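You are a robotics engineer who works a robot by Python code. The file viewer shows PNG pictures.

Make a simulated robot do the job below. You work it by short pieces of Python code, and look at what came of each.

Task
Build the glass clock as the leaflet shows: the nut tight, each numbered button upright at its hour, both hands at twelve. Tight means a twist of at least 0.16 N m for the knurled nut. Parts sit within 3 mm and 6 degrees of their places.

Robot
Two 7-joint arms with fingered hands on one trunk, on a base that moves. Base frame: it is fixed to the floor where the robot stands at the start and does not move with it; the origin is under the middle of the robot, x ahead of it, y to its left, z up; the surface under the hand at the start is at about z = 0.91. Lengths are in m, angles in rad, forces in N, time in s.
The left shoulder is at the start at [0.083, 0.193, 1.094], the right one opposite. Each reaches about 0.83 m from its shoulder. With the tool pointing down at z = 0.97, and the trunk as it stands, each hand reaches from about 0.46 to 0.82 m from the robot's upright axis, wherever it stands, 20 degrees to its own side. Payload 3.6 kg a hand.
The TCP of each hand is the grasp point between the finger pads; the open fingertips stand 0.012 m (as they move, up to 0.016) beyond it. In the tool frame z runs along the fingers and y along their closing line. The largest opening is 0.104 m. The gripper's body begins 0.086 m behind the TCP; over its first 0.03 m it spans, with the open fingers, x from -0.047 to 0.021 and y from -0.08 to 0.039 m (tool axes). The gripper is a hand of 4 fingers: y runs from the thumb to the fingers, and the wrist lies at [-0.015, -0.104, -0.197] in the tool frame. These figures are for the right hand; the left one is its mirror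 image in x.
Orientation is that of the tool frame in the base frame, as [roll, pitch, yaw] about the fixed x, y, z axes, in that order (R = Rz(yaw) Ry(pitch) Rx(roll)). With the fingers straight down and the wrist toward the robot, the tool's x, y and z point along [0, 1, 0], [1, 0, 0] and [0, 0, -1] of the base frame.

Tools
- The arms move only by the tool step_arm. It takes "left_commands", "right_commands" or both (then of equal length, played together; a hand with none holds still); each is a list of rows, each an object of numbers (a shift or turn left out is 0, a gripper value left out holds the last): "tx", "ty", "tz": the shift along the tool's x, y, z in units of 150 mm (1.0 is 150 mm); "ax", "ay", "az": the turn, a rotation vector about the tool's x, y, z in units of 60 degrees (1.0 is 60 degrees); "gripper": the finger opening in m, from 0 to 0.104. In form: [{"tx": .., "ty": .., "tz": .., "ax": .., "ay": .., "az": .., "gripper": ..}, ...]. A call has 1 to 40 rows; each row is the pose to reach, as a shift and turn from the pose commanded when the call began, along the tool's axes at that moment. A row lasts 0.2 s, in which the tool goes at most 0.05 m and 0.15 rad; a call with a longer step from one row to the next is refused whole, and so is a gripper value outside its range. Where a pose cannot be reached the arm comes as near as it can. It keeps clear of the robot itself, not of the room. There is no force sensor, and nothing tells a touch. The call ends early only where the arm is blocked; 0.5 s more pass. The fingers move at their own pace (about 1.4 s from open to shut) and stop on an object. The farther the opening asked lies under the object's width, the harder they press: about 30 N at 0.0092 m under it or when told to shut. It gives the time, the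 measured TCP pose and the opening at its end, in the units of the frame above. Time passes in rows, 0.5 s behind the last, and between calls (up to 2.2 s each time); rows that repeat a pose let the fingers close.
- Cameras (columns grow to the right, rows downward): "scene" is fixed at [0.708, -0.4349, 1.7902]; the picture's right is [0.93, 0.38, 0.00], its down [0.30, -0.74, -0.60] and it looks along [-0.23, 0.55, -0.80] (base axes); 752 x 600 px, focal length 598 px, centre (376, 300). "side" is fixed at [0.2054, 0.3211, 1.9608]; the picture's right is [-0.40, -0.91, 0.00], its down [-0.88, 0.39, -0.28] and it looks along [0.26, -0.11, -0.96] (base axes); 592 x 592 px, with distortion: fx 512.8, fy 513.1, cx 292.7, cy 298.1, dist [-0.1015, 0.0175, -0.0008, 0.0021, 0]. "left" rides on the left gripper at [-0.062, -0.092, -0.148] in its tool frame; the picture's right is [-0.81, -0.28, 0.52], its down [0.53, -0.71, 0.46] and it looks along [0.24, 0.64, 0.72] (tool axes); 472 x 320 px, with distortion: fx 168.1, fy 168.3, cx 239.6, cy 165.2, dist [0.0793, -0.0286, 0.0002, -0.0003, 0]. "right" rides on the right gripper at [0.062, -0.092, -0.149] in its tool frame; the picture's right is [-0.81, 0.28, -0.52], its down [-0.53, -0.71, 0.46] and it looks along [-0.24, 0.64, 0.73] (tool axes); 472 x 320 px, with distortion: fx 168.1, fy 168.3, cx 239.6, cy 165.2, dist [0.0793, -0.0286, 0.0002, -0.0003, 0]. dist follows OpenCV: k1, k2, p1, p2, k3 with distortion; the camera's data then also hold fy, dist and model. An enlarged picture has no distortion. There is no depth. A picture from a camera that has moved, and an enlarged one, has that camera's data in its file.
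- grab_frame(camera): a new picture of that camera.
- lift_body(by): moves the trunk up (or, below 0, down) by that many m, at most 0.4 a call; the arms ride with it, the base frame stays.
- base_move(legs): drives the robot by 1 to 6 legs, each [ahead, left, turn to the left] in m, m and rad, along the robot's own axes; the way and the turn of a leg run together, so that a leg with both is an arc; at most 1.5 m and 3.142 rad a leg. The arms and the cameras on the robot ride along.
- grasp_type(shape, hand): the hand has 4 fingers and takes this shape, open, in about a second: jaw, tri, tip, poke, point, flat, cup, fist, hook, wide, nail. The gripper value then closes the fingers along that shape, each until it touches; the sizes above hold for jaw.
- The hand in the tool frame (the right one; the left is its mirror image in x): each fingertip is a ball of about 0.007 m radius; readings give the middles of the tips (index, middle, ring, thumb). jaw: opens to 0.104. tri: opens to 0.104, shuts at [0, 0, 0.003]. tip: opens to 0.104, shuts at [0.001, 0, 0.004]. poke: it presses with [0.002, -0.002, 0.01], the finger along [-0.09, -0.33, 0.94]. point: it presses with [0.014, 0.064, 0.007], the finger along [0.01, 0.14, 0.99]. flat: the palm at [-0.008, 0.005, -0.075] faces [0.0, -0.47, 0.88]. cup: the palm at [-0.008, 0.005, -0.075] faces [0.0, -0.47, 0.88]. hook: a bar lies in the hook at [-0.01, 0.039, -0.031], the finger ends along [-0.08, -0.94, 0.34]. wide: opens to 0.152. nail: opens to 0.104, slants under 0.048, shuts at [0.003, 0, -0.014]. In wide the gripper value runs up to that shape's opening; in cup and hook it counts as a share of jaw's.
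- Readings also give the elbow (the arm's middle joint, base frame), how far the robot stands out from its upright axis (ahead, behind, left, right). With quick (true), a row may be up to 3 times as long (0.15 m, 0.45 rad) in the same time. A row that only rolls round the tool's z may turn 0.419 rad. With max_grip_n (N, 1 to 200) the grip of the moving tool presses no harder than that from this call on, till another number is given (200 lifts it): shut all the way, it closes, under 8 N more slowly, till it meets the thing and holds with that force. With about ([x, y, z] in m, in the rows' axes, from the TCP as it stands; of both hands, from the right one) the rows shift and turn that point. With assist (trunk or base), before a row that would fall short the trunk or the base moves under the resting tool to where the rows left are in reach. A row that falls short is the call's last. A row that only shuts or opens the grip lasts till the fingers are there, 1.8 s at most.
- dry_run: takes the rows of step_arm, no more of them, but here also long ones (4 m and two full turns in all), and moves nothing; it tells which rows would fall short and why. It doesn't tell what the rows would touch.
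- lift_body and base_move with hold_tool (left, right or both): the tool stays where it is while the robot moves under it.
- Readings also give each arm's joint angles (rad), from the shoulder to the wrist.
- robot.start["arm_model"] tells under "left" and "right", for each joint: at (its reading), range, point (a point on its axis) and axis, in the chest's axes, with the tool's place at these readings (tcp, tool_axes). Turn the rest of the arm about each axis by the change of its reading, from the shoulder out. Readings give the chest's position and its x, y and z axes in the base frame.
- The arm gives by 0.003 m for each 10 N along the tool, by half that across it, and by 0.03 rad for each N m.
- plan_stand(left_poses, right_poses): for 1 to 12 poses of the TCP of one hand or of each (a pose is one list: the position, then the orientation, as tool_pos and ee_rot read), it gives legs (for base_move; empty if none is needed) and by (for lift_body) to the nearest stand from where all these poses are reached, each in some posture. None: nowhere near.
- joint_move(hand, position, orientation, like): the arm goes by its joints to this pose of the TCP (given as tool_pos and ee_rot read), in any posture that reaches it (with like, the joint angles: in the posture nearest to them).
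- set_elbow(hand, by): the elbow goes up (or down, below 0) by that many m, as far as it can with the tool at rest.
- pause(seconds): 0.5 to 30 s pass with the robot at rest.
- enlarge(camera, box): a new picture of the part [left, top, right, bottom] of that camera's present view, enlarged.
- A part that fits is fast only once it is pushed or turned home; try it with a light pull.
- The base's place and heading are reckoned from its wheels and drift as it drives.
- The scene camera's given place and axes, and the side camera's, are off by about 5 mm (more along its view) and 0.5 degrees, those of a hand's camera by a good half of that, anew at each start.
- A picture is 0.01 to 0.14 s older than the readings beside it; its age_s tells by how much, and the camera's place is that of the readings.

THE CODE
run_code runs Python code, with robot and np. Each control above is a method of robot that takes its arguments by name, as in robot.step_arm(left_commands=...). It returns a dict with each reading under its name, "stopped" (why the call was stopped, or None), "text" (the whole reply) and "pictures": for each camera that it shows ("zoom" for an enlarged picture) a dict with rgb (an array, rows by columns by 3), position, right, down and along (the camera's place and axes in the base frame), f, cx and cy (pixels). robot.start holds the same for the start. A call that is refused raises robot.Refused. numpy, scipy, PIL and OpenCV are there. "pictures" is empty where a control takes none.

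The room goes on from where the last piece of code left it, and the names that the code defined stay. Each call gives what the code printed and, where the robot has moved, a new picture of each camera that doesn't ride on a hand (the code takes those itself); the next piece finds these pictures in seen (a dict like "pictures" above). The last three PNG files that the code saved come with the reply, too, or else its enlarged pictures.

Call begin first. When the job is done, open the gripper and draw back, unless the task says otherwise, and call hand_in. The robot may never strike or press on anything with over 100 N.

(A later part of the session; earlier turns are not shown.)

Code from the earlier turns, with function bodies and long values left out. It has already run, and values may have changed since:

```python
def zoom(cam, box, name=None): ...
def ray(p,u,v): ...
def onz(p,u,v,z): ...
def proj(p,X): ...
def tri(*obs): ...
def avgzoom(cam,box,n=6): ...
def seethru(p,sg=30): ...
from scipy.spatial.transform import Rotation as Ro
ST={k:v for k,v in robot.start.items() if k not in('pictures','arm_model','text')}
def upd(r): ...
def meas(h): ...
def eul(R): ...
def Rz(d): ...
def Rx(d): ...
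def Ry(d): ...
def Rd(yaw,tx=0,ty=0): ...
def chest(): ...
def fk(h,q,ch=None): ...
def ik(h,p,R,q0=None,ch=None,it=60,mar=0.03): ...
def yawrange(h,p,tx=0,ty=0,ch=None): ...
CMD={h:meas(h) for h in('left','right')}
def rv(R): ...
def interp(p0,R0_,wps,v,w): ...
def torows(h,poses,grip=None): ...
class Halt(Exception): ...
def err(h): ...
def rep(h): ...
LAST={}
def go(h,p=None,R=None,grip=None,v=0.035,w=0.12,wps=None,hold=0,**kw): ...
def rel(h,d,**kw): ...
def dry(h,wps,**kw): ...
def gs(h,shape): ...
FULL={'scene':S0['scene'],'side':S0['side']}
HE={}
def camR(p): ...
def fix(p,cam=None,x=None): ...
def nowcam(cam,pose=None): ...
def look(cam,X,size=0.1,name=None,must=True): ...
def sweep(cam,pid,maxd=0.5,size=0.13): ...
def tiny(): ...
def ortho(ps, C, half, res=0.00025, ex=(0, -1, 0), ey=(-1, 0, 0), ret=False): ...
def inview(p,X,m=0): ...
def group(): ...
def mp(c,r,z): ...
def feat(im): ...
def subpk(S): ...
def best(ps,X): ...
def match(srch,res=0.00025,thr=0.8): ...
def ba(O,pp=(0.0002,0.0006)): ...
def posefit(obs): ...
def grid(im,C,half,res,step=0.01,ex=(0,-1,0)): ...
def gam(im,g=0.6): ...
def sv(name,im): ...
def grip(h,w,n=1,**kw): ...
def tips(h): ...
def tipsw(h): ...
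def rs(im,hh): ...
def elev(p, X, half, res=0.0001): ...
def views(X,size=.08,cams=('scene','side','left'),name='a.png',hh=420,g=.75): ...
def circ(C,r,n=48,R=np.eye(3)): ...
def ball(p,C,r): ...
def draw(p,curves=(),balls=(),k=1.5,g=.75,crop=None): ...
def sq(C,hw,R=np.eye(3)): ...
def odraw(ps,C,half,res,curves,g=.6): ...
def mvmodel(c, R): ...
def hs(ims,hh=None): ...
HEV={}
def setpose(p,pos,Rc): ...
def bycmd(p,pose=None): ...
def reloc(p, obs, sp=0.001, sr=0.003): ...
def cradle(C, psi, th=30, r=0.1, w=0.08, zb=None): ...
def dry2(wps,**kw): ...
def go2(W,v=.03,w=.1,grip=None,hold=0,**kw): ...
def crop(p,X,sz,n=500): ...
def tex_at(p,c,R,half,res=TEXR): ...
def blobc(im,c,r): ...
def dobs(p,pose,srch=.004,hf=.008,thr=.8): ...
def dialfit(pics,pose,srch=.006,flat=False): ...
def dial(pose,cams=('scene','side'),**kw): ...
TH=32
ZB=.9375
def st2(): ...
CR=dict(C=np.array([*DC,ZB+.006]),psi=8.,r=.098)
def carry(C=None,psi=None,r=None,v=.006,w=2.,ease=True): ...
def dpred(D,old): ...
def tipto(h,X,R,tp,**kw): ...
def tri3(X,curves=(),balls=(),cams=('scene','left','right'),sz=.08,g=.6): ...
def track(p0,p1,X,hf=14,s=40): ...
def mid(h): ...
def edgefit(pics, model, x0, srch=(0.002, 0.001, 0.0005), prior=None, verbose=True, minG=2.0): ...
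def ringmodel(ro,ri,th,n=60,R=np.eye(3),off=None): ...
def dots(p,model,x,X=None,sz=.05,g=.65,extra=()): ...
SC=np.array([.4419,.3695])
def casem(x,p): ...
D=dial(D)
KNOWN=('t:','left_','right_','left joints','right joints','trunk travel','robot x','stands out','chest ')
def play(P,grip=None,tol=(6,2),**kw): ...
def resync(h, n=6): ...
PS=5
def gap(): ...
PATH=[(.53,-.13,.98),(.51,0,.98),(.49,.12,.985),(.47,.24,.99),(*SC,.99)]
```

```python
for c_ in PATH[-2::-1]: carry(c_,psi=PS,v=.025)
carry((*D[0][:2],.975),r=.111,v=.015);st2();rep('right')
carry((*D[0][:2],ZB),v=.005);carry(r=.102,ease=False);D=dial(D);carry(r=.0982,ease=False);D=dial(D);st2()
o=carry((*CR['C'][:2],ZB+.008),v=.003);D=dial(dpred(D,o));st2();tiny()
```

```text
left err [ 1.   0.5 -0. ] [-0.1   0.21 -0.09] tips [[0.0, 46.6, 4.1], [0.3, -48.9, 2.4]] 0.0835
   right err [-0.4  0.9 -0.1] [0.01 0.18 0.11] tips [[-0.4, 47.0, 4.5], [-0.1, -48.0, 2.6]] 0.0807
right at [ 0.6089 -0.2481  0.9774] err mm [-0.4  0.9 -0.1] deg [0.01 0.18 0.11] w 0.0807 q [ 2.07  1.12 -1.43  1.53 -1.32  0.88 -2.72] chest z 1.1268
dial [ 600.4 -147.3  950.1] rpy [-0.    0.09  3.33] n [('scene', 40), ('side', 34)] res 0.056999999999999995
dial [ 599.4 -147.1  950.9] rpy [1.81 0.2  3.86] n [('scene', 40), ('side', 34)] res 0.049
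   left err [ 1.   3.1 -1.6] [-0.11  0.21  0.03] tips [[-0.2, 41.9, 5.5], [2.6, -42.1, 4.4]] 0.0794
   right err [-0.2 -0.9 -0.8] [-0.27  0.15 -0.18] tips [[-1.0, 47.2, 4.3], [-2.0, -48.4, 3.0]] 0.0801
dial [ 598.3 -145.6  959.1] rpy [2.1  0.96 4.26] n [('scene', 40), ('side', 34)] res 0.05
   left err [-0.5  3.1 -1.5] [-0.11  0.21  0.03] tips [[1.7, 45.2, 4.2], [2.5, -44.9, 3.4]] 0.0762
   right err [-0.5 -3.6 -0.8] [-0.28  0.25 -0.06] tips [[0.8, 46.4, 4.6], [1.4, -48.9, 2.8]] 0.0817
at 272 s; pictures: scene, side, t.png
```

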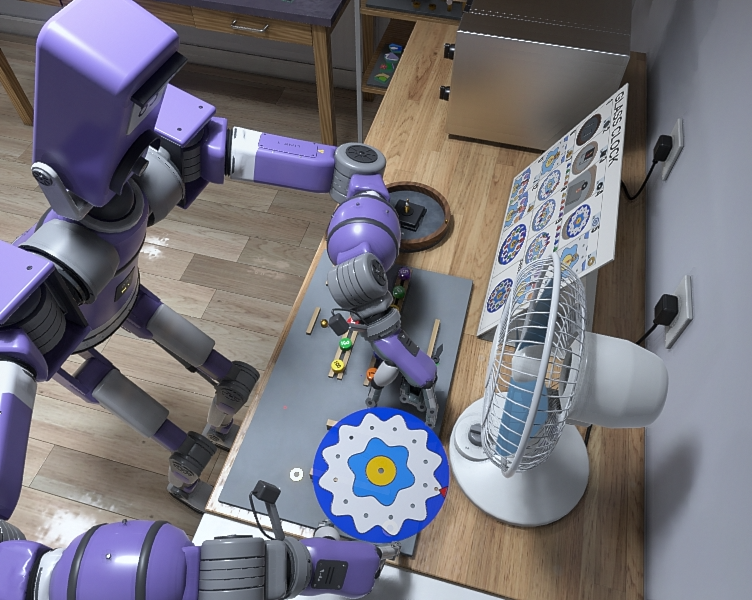

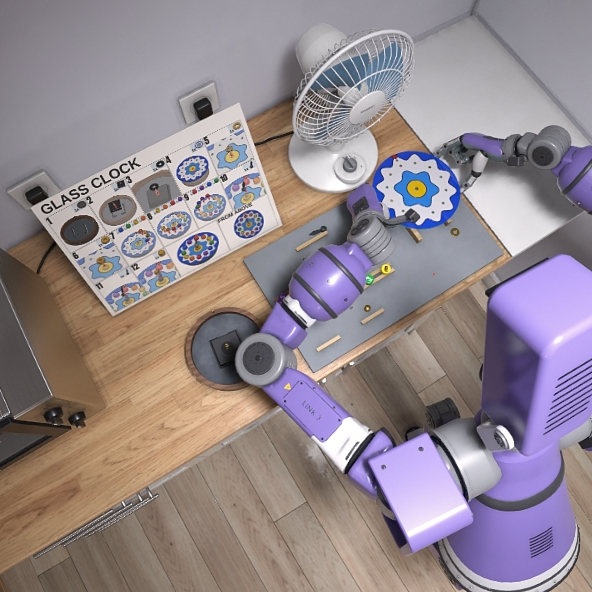

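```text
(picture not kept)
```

```python
CR['T']=np.zeros(3)
def carry(C=None,psi=None,r=None,T=None,v=.006,w=2.,ease=True):
    C0,p0,r0,T0=CR['C'],CR['psi'],CR['r'],CR['T'];C=C0 if C is None else np.array(C,float);psi=p0 if psi is None else psi;r=r0 if r is None else r;T=T0 if T is None else np.array(T,float)
    n=int(max(2,np.ceil(max(np.linalg.norm(C-C0)/v,abs(psi-p0)/w,abs(r-r0)/.002,np.linalg.norm(T-T0)/.01))));P={h:[] for h in CMD}
    for i in range(1,n+1):
        s=i/n;s=(1-np.cos(np.pi*s))/2 if ease else s;c=C0+(C-C0)*s;Rt=Ro.from_rotvec(T0+(T-T0)*s).as_matrix()
        W=cradle(c,p0+(psi-p0)*s,TH,r=r0+(r-r0)*s)
        for h in W:P[h].append((c+Rt@(W[h][0]-c),Rt@W[h][1]))
    CR.update(C=C,psi=psi,r=r,T=T);play(P,tol=(8,2.5))
    return C0,p0,T0
def dpred(D,old):
    C0,p0,T0=old;Rr=Ro.from_rotvec(CR['T']).as_matrix()@Rz(CR['psi']-p0)@Ro.from_rotvec(-T0).as_matrix();return CR['C']+Rr@(D[0]-C0),Rr@D[1]
o=carry((*CR['C'][:2],.968),r=.0988,v=.005);D=dial(dpred(D,o))
for c_ in [(.53,-.13,.968),(.51,0,.968),(.49,.12,.975)]:
    o=carry(c_,v=.008);D=dial(dpred(D,o));print('   rel',((D[0]-CR['C'])*1000).round(1),gap())
    assert D[0][2]-CR['C'][2]>.008 and np.linalg.norm((D[0]-CR['C'])[:2])<.008
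st2();tiny()
```

```text
dial [ 599.6 -145.3  981.9] rpy [2.06 1.13 3.72] n [('scene', 40), ('side', 33)] res 0.028999999999999998
dial [ 529.3 -127.8  983. ] rpy [2.05 1.09 3.55] n [('scene', 40), ('side', 35)] res 0.042
   rel [-0.7  2.2 15. ] 2.2
dial [508.4   2.4 982.7] rpy [2.52 1.07 3.74] n [('scene', 39), ('side', 39)] res 0.046000000000000006
   rel [-1.6  2.4 14.7] 1.6
dial [488.6 122.6 989.4] rpy [2.7  1.06 3.77] n [('scene', 33), ('side', 39)] res 0.025
   rel [-1.4  2.6 14.4] 5.2
   left err [ 0.5  1.9 -0.3] [-0.1   0.12 -0.03] tips [[0.7, 46.3, 3.7], [1.8, -47.0, 3.5]] 0.0778
   right err [-0.  -3.3 -0.9] [-0.31 -0.06 -0.02] tips [[-0.1, 47.4, 4.1], [-0.3, -47.5, 3.8]] 0.0819
at 283 s; pictures: scene, side, t.png
```

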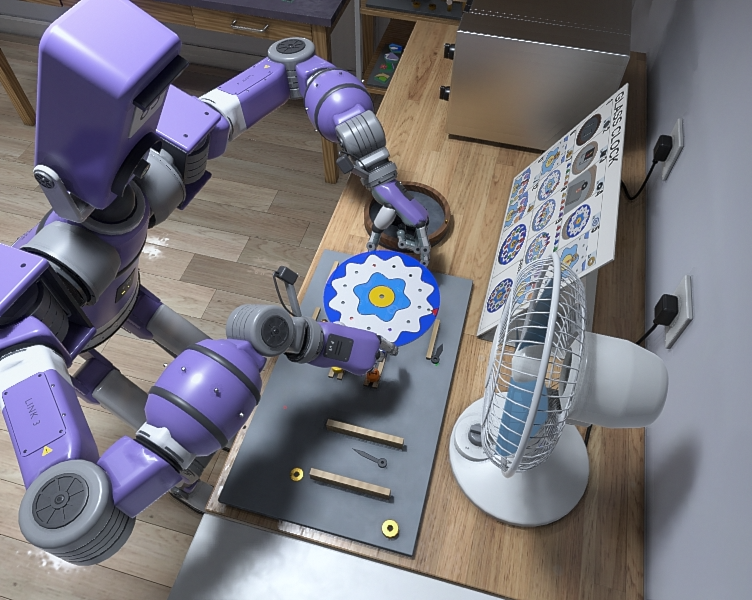

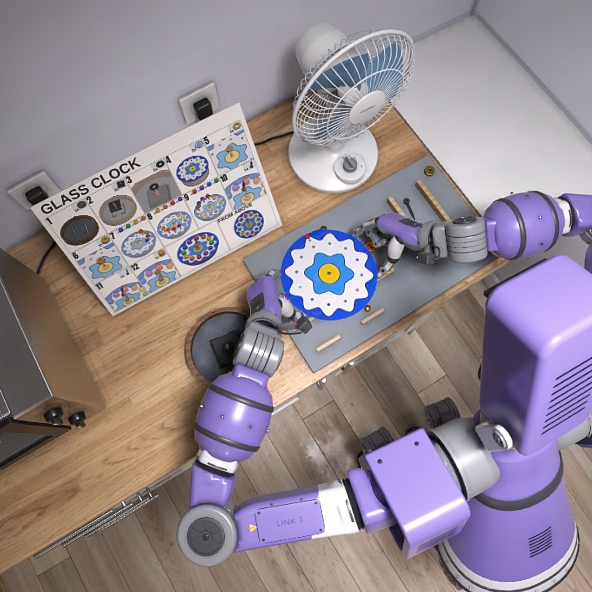

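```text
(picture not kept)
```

```python
for c_,ps_ in [((.47,.22,.988),4),((SC[0]+.001,SC[1]-.0025,.988),1.0)]:
    o=carry(c_,psi=ps_,v=.008);D=dial(dpred(D,o));print('   rel',((D[0]-CR['C'])*1000).round(1),gap())
    assert D[0][2]-CR['C'][2]>.008 and np.linalg.norm((D[0]-CR['C'])[:2])<.008
YAW=-.3
def servo(z,level=True,v=.003):
    global D
    dR=Rz(YAW)@D[1].T;a=rv(dR)
    if not level: a[:2]=0
    dR=Ro.from_rotvec(a).as_matrix()
    C=np.array([*SC,z])-dR@(D[0]-CR['C'])
    o=carry(C,psi=CR['psi']+np.degrees(a[2]),T=CR['T']+[a[0],a[1],0],v=v);D=dial(dpred(D,o),srch=.004)
    print('   off',((D[0][:2]-SC)*1000).round(2),'rel',((D[0]-CR['C'])*1000).round(1))
servo(.995);servo(.986);st2();tiny()
```

```text
dial [ 468.1  222.9 1002.2] rpy [2.61 0.61 2.72] n [('scene', 30), ('side', 40)] res 0.04000000000000001
   rel [-1.9  2.9 14.2] 3.3
dial [ 441.   370.  1002.2] rpy [ 2.55  0.57 -0.44] n [('scene', 30), ('side', 40)] res 0.026000000000000002
   rel [-1.9  3.  14.2] 2.7
dial [441.9 369.5 994.7] rpy [ 0.9   0.44 -0.26] n [('scene', 29), ('side', 40)] res 0.032
   off [ 0.01 -0.03] rel [-2.   3.6 13.8]
dial [442.2 370.2 986.5] rpy [-0.69  0.15 -0.3 ] n [('scene', 29), ('side', 40)] res 0.034999999999999996
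   off [0.32 0.66] rel [-1.8  4.5 14.1]
   left err [ 0.3  2.  -0.8] [0.22 0.38 0.23] tips [[1.7, 45.9, 3.3], [1.8, -47.0, 3.5]] 0.0778
   right err [-1.2 -0.2 -1.1] [-0.05  0.13 -0.07] tips [[-0.1, 47.4, 4.1], [-0.3, -47.5, 3.8]] 0.0789
at 293 s; pictures: scene, side, t.png
```

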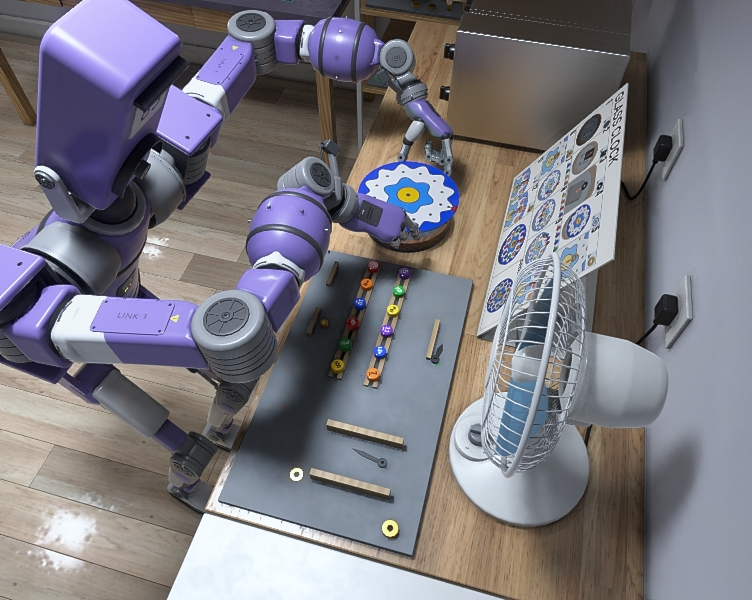

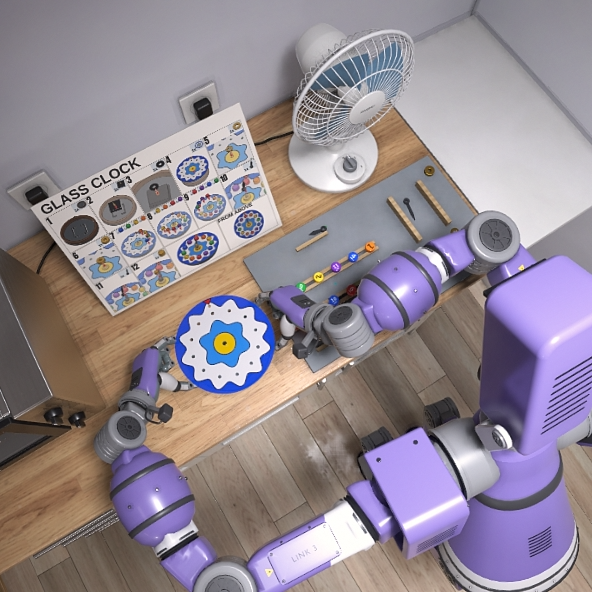

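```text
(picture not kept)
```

```python
servo(.975,level=False,v=.002);servo(.9665,level=False,v=.002)
if np.linalg.norm(D[0][:2]-SC)>.0004: servo(.9665,level=False)
servo(.9565,level=False,v=.0015);st2()
PN=np.array([.5242,.3692,.953])
sv('a.png',hs([draw(look(c,X,.04),crop=(X,.035)) for c,X in(('side',np.array([*SC,.96])),('side',PN),('left',PN))]))
```

```text
dial [442.  369.4 975.1] rpy [-0.99  0.42 -0.12] n [('scene', 29), ('side', 40)] res 0.041
   off [ 0.15 -0.1 ] rel [-1.6  4.4 14.2]
dial [441.3 369.1 966.2] rpy [-0.11 -0.23 -0.41] n [('scene', 29), ('side', 40)] res 0.028999999999999998
   off [-0.61 -0.37] rel [-2.2  4.  13.9]
dial [441.7 369.3 966.5] rpy [-0.32 -0.09 -0.2 ] n [('scene', 29), ('side', 40)] res 0.031
   off [-0.19 -0.21] rel [-2.4  3.8 13.9]
dial [442.  369.8 956.4] rpy [-0.41  0.12 -0.23] n [('scene', 28), ('side', 40)] res 0.038000000000000006
   off [0.09 0.28] rel [-2.3  4.1 13.8]
   left err [ 0.3  2.3 -0.9] [-0.23  0.2  -0.04] tips [[1.7, 45.9, 3.3], [1.8, -47.0, 3.5]] 0.0778
   right err [ 0.4 -1.  -0.4] [-0.11  0.09  0.25] tips [[-0.1, 47.4, 4.1], [-0.3, -47.8, 3.0]] 0.0826
at 299 s; pictures: scene, side, a.png
```

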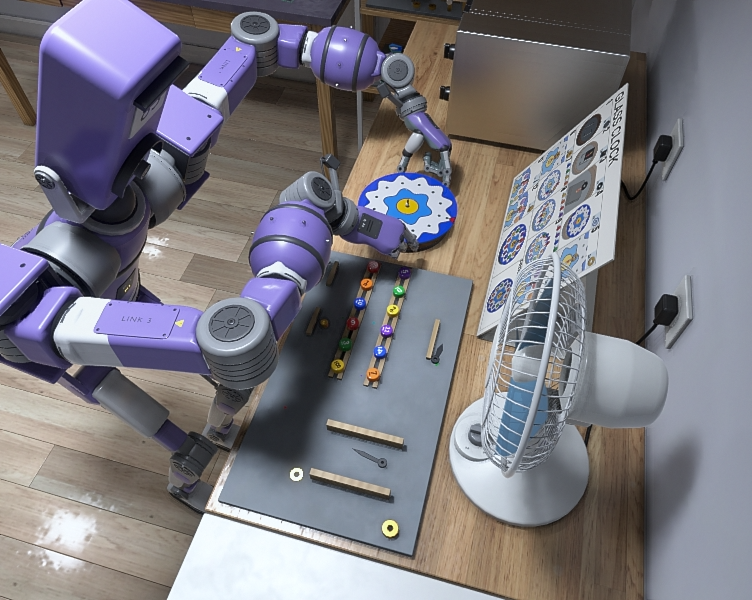

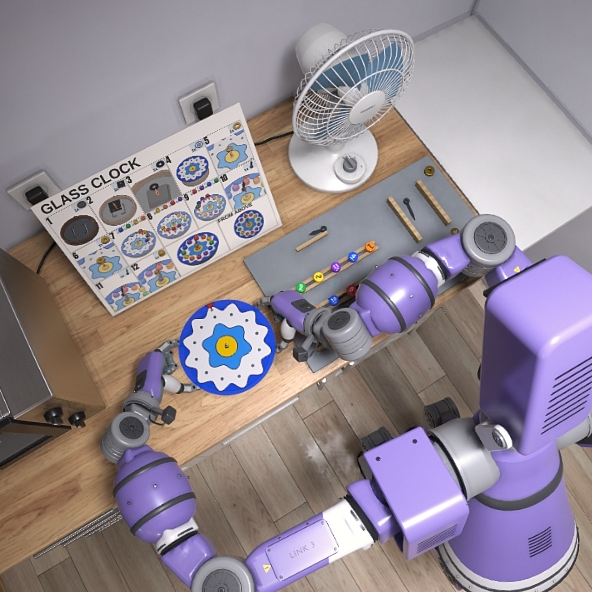

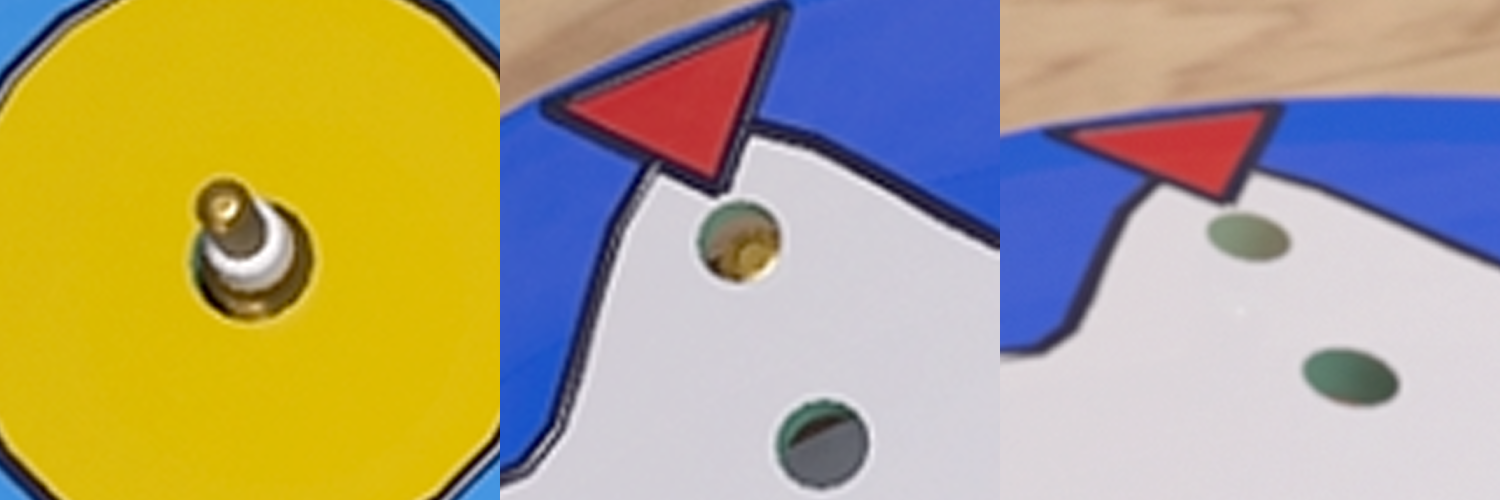

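```python
servo(.9505,level=False,v=.0012);print(np.degrees(eul(D[1])))
if abs(D[0][2]-.9505)<.001 and abs(np.degrees(eul(D[1])[1]))<1:
    servo(.9468,level=False,v=.001)
st2()
PN=np.array([.5242,.3692,.949])
sv('a.png',hs([draw(look(c,X,.04),crop=(X,.035)) for c,X in(('side',np.array([*SC,.955])),('side',PN),('left',PN))]))
```

```text
dial [442.  369.  951.1] rpy [-0.11 -0.01 -0.09] n [('scene', 29), ('side', 40)] res 0.04000000000000001
   off [ 0.13 -0.48] rel [-2.2  3.6 14.4]
[-0.1083 -0.0123 -0.0919]
dial [441.8 369.4 947.6] rpy [-0.15  0.19 -0.5 ] n [('scene', 29), ('side', 40)] res 0.047
   off [-0.05 -0.08] rel [-2.2  3.5 15.2]
   left err [ 0.6  1.1 -0.3] [-0.24  0.22  0.13] tips [[-0.2, 46.0, 3.9], [0.8, -47.8, 3.1]] 0.0778
   right err [-1.6 -0.7 -0.8] [-0.17  0.11 -0.16] tips [[0.1, 46.9, 3.2], [-0.3, -47.8, 3.0]] 0.0802
at 301 s; pictures: scene, side, a.png
```

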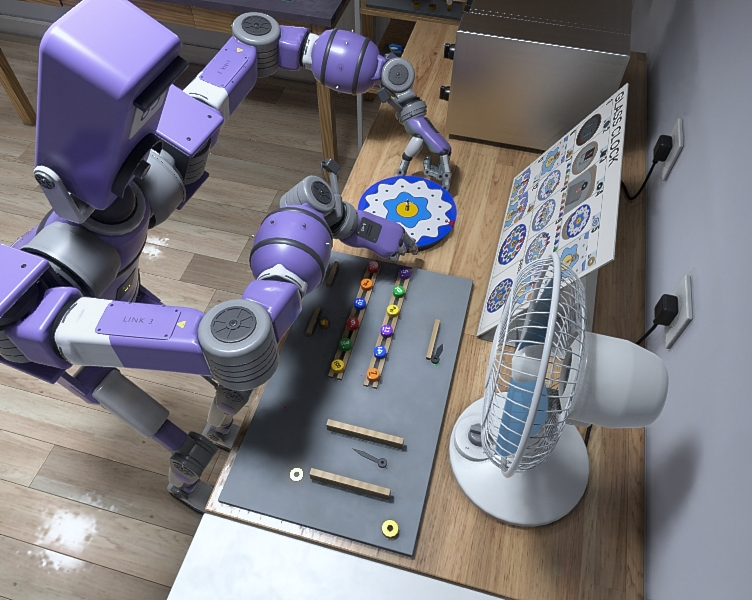

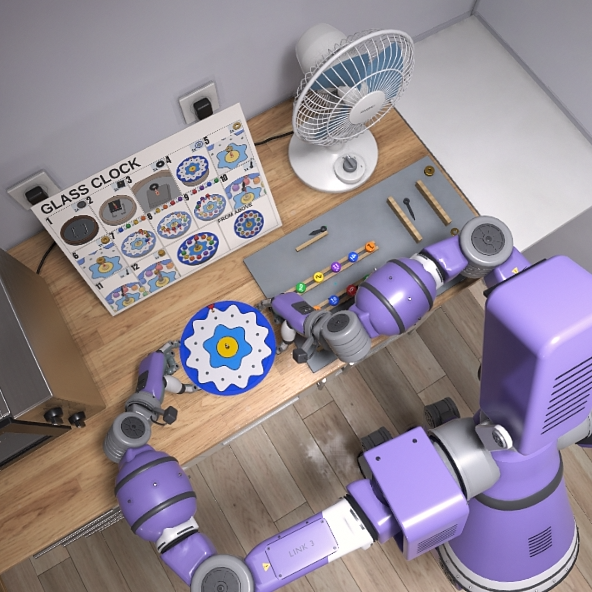

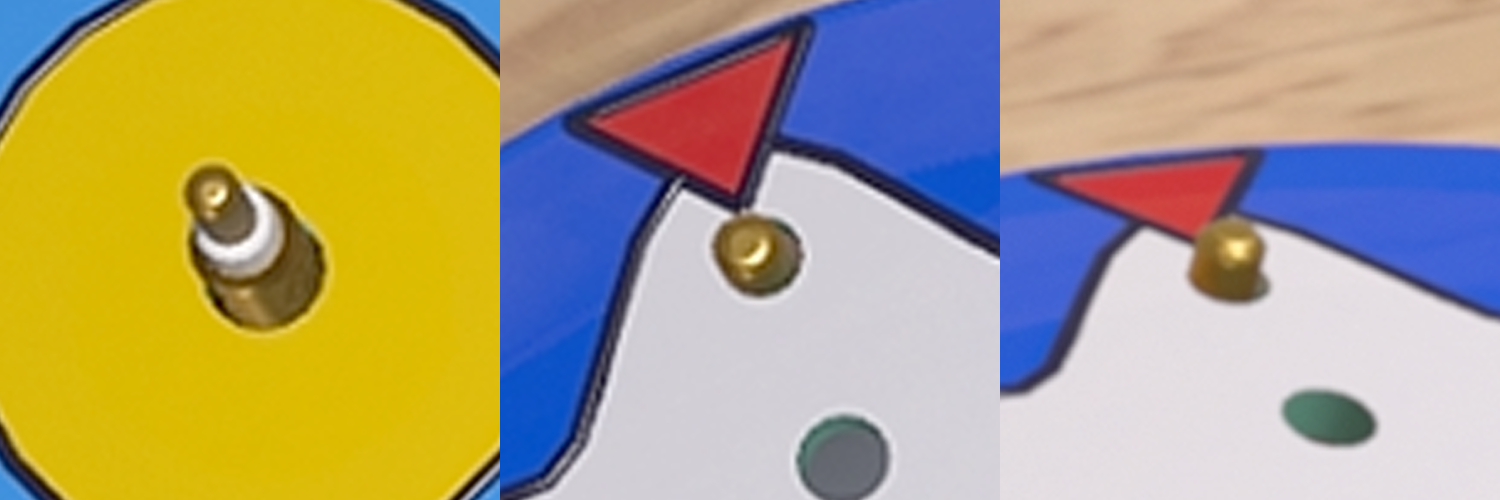

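```python
print(CR)
carry(CR['C']+[0,.001,0],r=.105,ease=False)
carry(CR['C']+[-.001,.002,.004],r=.112,ease=False);D=dial(D);st2()
carry(CR['C']+[0,0,.05],r=.116,T=np.zeros(3),v=.01)
go2({'left':(np.array([.40,.45,1.05]),Rd(-10)),'right':(np.array([.47,.10,1.04]),Rd(10))})
go('right',(.44,-.30,1.06),Rd(10))
D=dial(D);rep('left');rep('right')
C=(.56,-.15,.928)
pw=[look(c,C,.2) for c in('scene','side')]
sv('a.png',hs([gam(grid(ortho(p,C,.1,.00028),C,.1,.00028,.02),.8) for p in pw]))
```

```text
{'C': array([0.4441, 0.3659, 0.9324]), 'psi': np.float64(0.6598348082475465), 'r': 0.0988, 'T': array([-0.0602, -0.0173,  0.    ])}
dial [441.8 369.5 947.4] rpy [-0.09  0.08 -0.5 ] n [('scene', 28), ('side', 40)] res 0.047
   left err [0.6 0.2 0.7] [-0.3   0.17  0.1 ] tips [[-0.4, 47.3, 3.7], [0.5, -47.7, 2.9]] 0.0796
   right err [-2.  -2.  -1.4] [-0.    0.11 -0.04] tips [[0.1, 46.9, 3.2], [-0.3, -47.8, 3.0]] 0.0779
dial [441.8 369.5 947.4] rpy [-0.11  0.08 -0.51] n [('scene', 33), ('side', 39)] res 0.043000000000000003
left at [0.3995 0.4512 1.0506] err mm [-0.5  1.2  0.6] deg [-0.04 -0.2   0.16] w 0.0796 q [ 1.81  1.84 -0.87  1.93  1.8  -1.25 -0.01] chest z 1.122
right at [ 0.4399 -0.3008  1.0601] err mm [-0.1 -0.8  0.1] deg [ 0.04 -0.2   0.44] w 0.0779 q [ 2.37  1.47 -1.28  2.18 -1.58  1.44 -2.58] chest z 1.122
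at 310 s; pictures: scene, side, a.png
```

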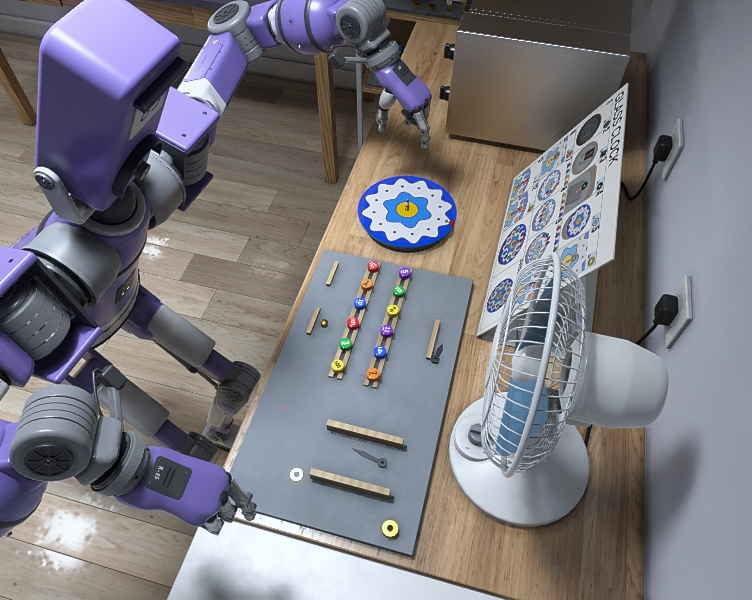

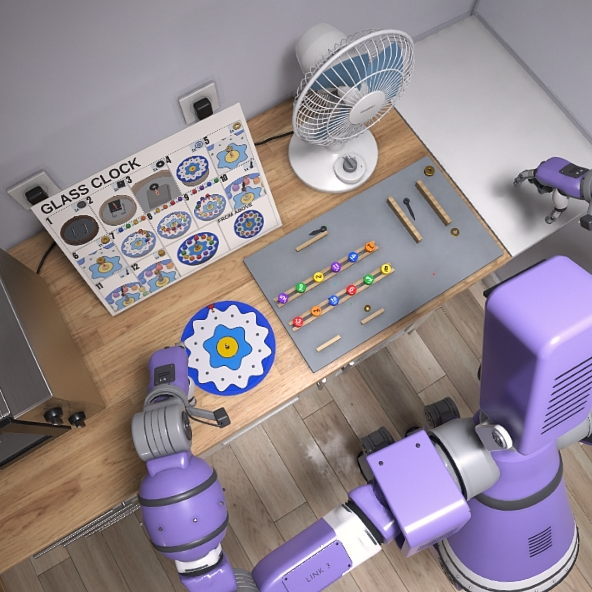

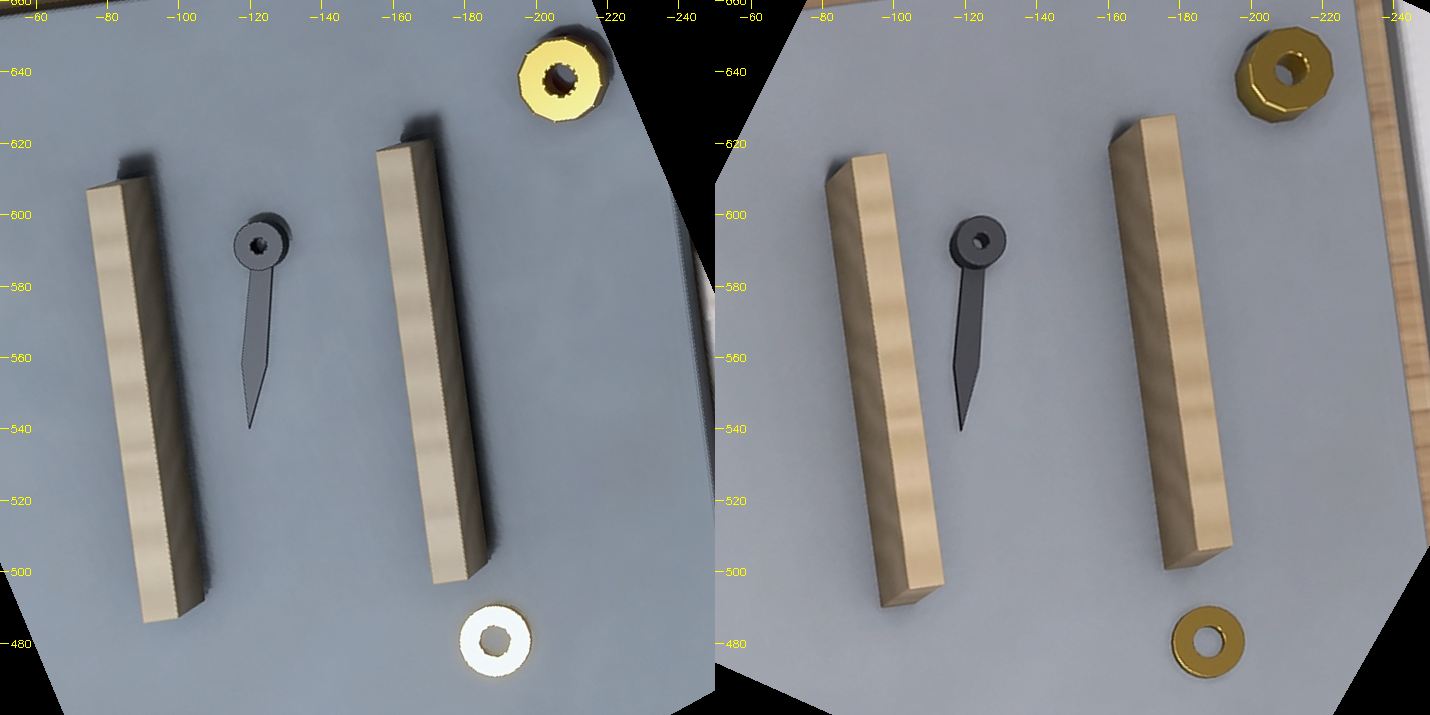

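```python
OWN={}
def own(h,tp=(0,0,-.01),size=.07):
    key=(h,tuple(np.round(tp,3)),size)
    if key not in OWN:
        f=setpose(FULL[h],HE[h][0],HE[h][1]);X=np.array(tp,float);u,v=proj(f,X)[0];z=(X-f['position'])@f['along']
        hh=max(size/z*f['f']*.55,320/12);hw=hh*472/320;v=min(v,320-hh);OWN[key]=[round(u-hw),round(v-hh),round(u+hw),round(v+hh)]
    p=fix(zoom(h,OWN[key]),h);return bycmd(p)
def intool(p): return setpose(p,*HEV[p['cam']])
def touchdown(h,zmin,step=.001,thr=.12):
    p0=intool(own(h));Ts=tips(h)[[0,3]];
    while CMD[h][0][2]-step>zmin-1e-6:
        rel(h,(0,0,-step),v=.002);p1=intool(own(h));d=[np.linalg.norm(track(p0,p1,x,14,16)[0]) for x in Ts]
        print('   z',round(CMD[h][0][2],4),np.round(d,2))
        if min(d)>thr: return True
    return False
BW=np.array([.4808,-.1885]);bm=ringmodel(.010,.0043,.0015)
x=edgefit([look(c,(*BW,.928),.04) for c in('scene','side')],bm,np.r_[BW,.9278]);BW=x[:2]
gs('right','nail');grip('right',.032,max_grip_n=5);grip('right',.032);print(tips('right'))
tp=np.array([.002,-.0003,-.0145]);Rn=Rd(-50)
print(dry('right',[(np.r_[BW,.97],Rn),(np.r_[BW,.913],Rn),(np.r_[BW,1.0],Rn),((.47,.1,1.0),Rd(10)),((*SC,1.0),Rd(40)),((*SC,.94),Rd(40))]).split('\n')[0])
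tipto('right',(*BW,1.0),Rn,tp);tipto('right',(*BW,.95),Rn,tp,v=.015);tipto('right',(*BW,.935),Rn,tp,v=.005);rep('right')
X=np.array([*BW,.93])
p=own('right');sv('a.png',hs([draw(q,[circ((*BW,.9278),.01)],tipsw('right')[[0,3]],crop=(X,.08)) for q in(p,look('scene',X,.07))]))
```

```text
fit [ 480.73 -188.47  927.46] inliers 0.74 of 166
[[ 0.0015  0.024  -0.0133]
 [-0.0091 -0.0033 -0.0473]
 [-0.0248 -0.0067 -0.0555]
 [ 0.0025 -0.0237 -0.0153]]
right hand would fall short: row 15, 16 (row 15: the arm would meet the robot's body; short by 0.069 m and 0.14 rad; no clear posture reaches the last pose from here; it does with the base 0.071 m ahead and 0.071 to the left; it does with the tool turned by [0.262, -0.017, 0.0] rad about the base axes; with assist the robot looks for a place from which the rows are in reach)
right at [ 0.4795 -0.19    0.9204] err mm [ 0.1 -0.  -0.1] deg [-0.25  0.24  0.22] w 0.0329 q [ 2.46  0.76 -1.92  2.18 -1.94  1.76 -0.9 ] chest z 1.1208
at 318 s; pictures: scene, side, a.png
```

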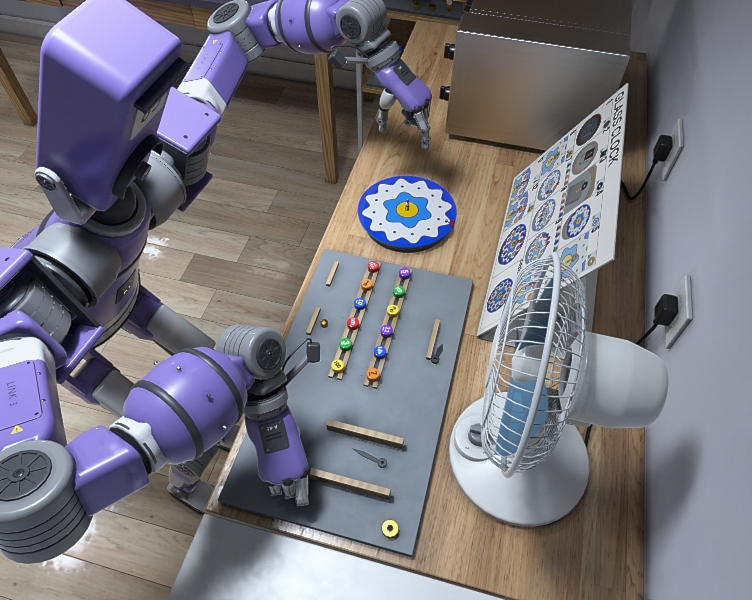

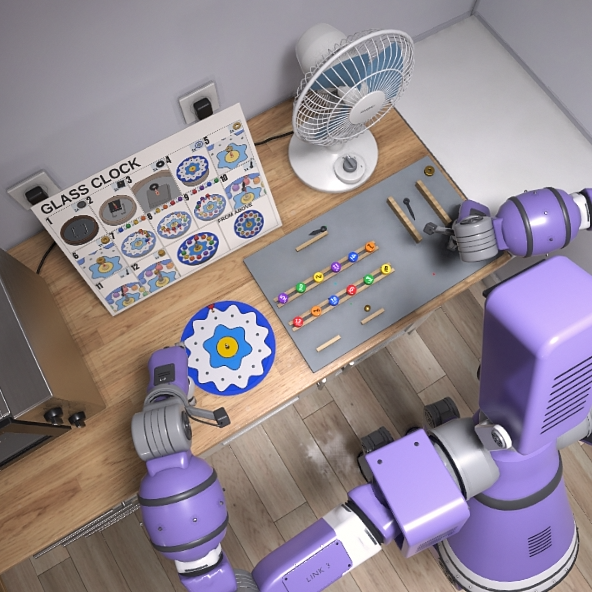

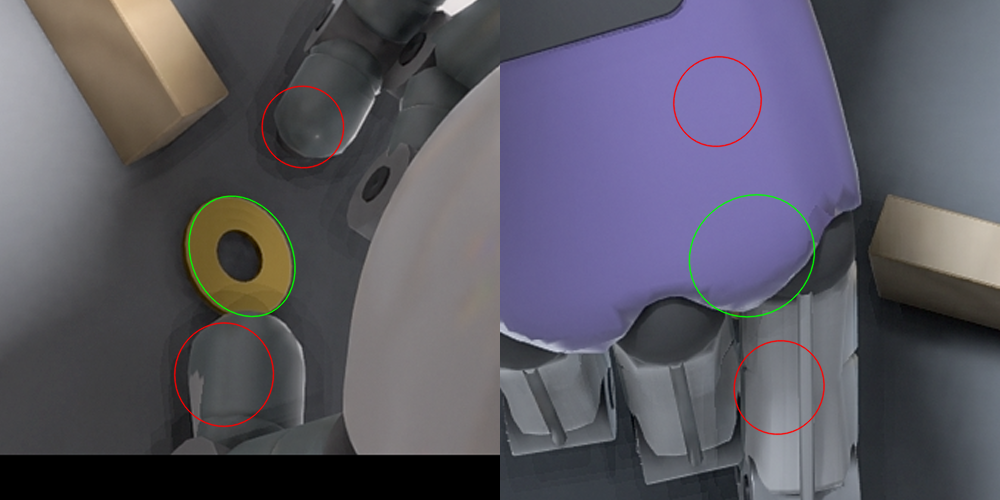

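```python
for y in(0,20,60,80):
    print(y,dry('right',[(np.r_[BW,1.0],Rn),((.47,.1,1.0),Rd(y/2)),((*SC,1.0),Rd(y)),((*SC,.936),Rd(y))]).split('\n')[0][:200])
NT=np.array([.6385,-.2085])
for y in(-20,-45,-70,-90):
    for tx in (0,-15):
        print(y,tx,dry('left',[((.5,.1,1.0),Rd(y/2)),((.55,-.15,1.0),Rd(y,tx)),((*NT,.99),Rd(y,tx)),((*NT,.925),Rd(y,tx))]).split('\n')[0][:200])
tiny()
```

```text
0 right hand would fall short: row 8, 9, 10 (row 8: the arm would meet the robot's body; short by 0.053 m and 0.0 rad; no clear posture reaches the last pose from here; it does with the base 0.0 m ahead
20 right hand would fall short: row 8, 9, 10 (row 8: the arm would meet the robot's body; short by 0.023 m and 0.017 rad; no clear posture reaches the last pose from here; it does with the base 0.0 m ahe
60 right hand would fall short: row 10, 11 (row 10: the arm would meet the robot's body; short by 0.048 m and 0.105 rad; no clear posture reaches the last pose from here; it does with the base 0.071 m ah
80 right hand would fall short: row 11, 12 (row 11: joint 7 at its end (1 is at the shoulder); short by 0.044 m and 0.105 rad; no clear posture reaches the last pose from here; it does with the base 0.07
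-20 0 left hand would fall short: row 8, 9, 10, 11, 12 (row 8: the arm would meet the other arm; short by 0.024 m and 0.017 rad; the last pose is in reach with the trunk moved by -0.05 m; with assist the ro
-20 -15 left hand would fall short: row 8, 9, 10, 11, 12 (row 8: the arm would meet the other arm; short by 0.04 m and 0.052 rad; the last pose is in reach with the trunk moved by -0.1 m; with assist the robo
-45 0 left hand would fall short: row 12 (row 12: the arm would meet the other arm; short by 0.02 m and 0.0 rad; another posture of the arm reaches the last pose; with assist the robot looks for a place fro
-45 -15 left hand would fall short: row 9, 10, 11, 12 (row 9: the arm would meet the other arm; short by 0.037 m and 0.07 rad; another posture of the arm reaches the last pose; with assist the robot looks for
-70 0 left hand would fall short: row 11, 12 (row 11: the arm is stretched; short by 0.017 m and 0.0 rad; no clear posture reaches the last pose from here; it does with the base 0.071 m ahead and -0.071 to 
-70 -15 every row is in reach
-90 0 left hand would fall short: row 11, 12 (row 11: the arm is stretched; short by 0.049 m and 0.0 rad; no clear posture reaches the last pose from here; it does with the base 0.1 m ahead and 0.0 to the l
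-90 -15 left hand would fall short: row 11, 12 (row 11: the arm is stretched; short by 0.024 m and 0.0 rad; no clear posture reaches the last pose from here; it does with the base 0.1 m ahead and 0.0 to the l
at 318 s; pictures: scene, side, t.png
```

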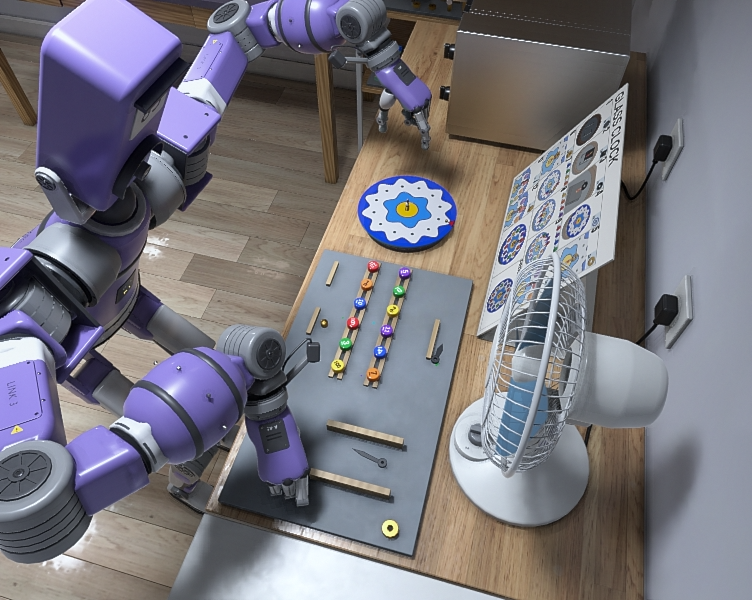

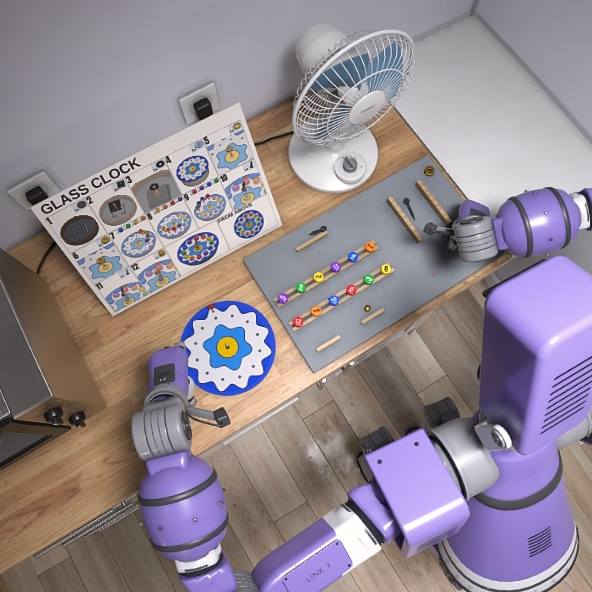

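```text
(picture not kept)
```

```python
rel('right',Rn@np.array([.0012,0,0]),v=.002)
print(touchdown('right',.9125))
grip('right',0,max_grip_n=5);rep('right');print(tips('right')[[0,3]])
pa=own('right');rel('right',(0,0,.032),v=.008);pb=own('right');print(tips('right')[[0,3]])
sv('a.png',hs([gam(pa['rgb'],.7),gam(pb['rgb'],.7)],450))
HO=np.array([.565,.195])
for y in(0,15):print(dry('right',[((.5,0,1.0),Rd(-20)),((*HO,1.0),Rd(y)),((*HO,.914),Rd(y))]).split('\n')[0][:200])
```

```text
z 0.9195 [0.01 0.03]
   z 0.9185 [0.01 0.03]
   z 0.9175 [0.03 0.03]
   z 0.9165 [0.04 0.04]
   z 0.9155 [0.07 0.05]
   z 0.9145 [0.15 0.06]
   z 0.9135 [0.19 0.06]
   z 0.9125 [0.12 0.07]
False
right at [ 0.4805 -0.19    0.9146] err mm [ 0.2 -0.8  2.1] deg [-0.18  0.07 -0.01] w 0.0195 q [ 2.44  0.76 -1.92  2.18 -1.96  1.75 -0.89] chest z 1.1209
[[ 0.0035  0.0153 -0.0137]
 [ 0.0022 -0.0182 -0.0152]]
[[ 0.0031  0.0135 -0.013 ]
 [ 0.0025 -0.0163 -0.0142]]
every row is in reach
every row is in reach
at 324 s; pictures: scene, side, a.png
```

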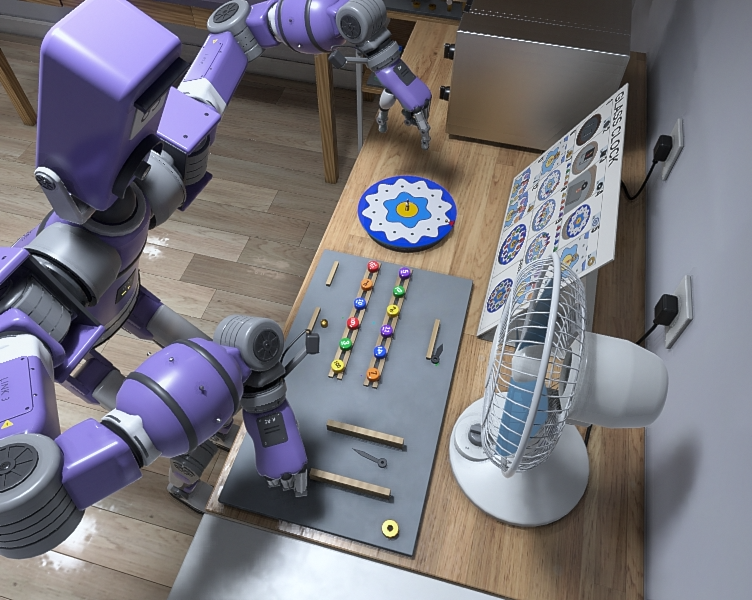

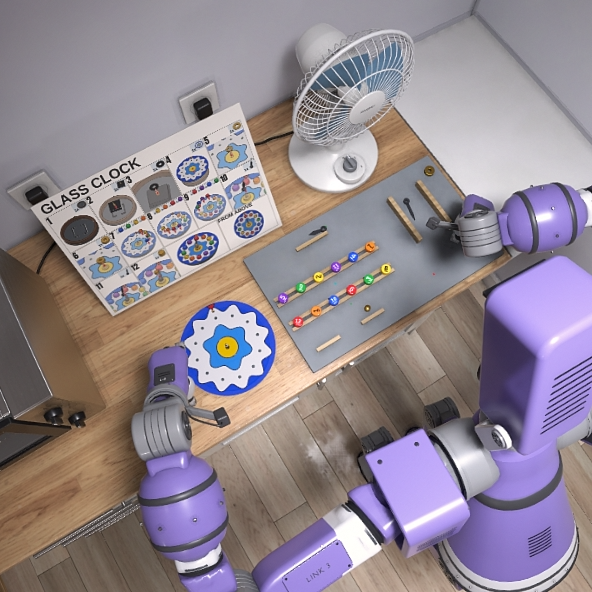

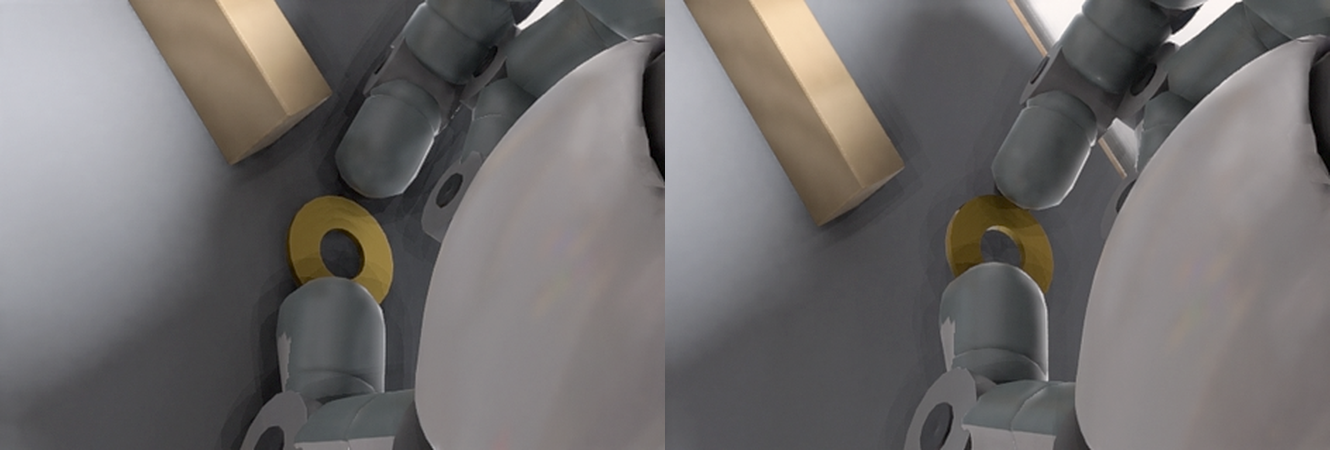

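```python
go('right',wps=[((.48,-.18,.975),Rn),((.52,0,.975),Rd(-20)),((*HO,.975),Rd(5))],v=.025);go('right',(*HO,.925),v=.012)
pa=own('right');go('right',(*HO,.9155),v=.002);rep('right')
grip('right',.036);pb=own('right');rel('right',(0,0,.02),v=.006);rel('right',(0,0,.05),v=.02)
go('right',wps=[((.50,-.05,1.02),Rd(0))])
x=edgefit([look(c,(*HO,.928),.05) for c in('scene','side')],bm,np.r_[HO+[0,.001],.9275],srch=(.004,.002,.001,.0005));BW=x[:2]
ps=[look(c,(*HO,.928),.05) for c in('scene','side')]
sv('a.png',hs([gam(pa['rgb'],.7),gam(pb['rgb'],.7)]+[dots(p,bm,x) for p in ps],340))
```

```text
right at [0.5651 0.1952 0.9166] err mm [0.1 0.2 1.1] deg [-0.12  0.02 -0.12] w 0.0123 q [ 2.2  -0.18 -1.64  1.21 -2.12  1.37 -1.75] chest z 1.119
   fit [562.24 195.72 926.97] inliers 0.93 of 180
at 337 s; pictures: scene, side, a.png
```

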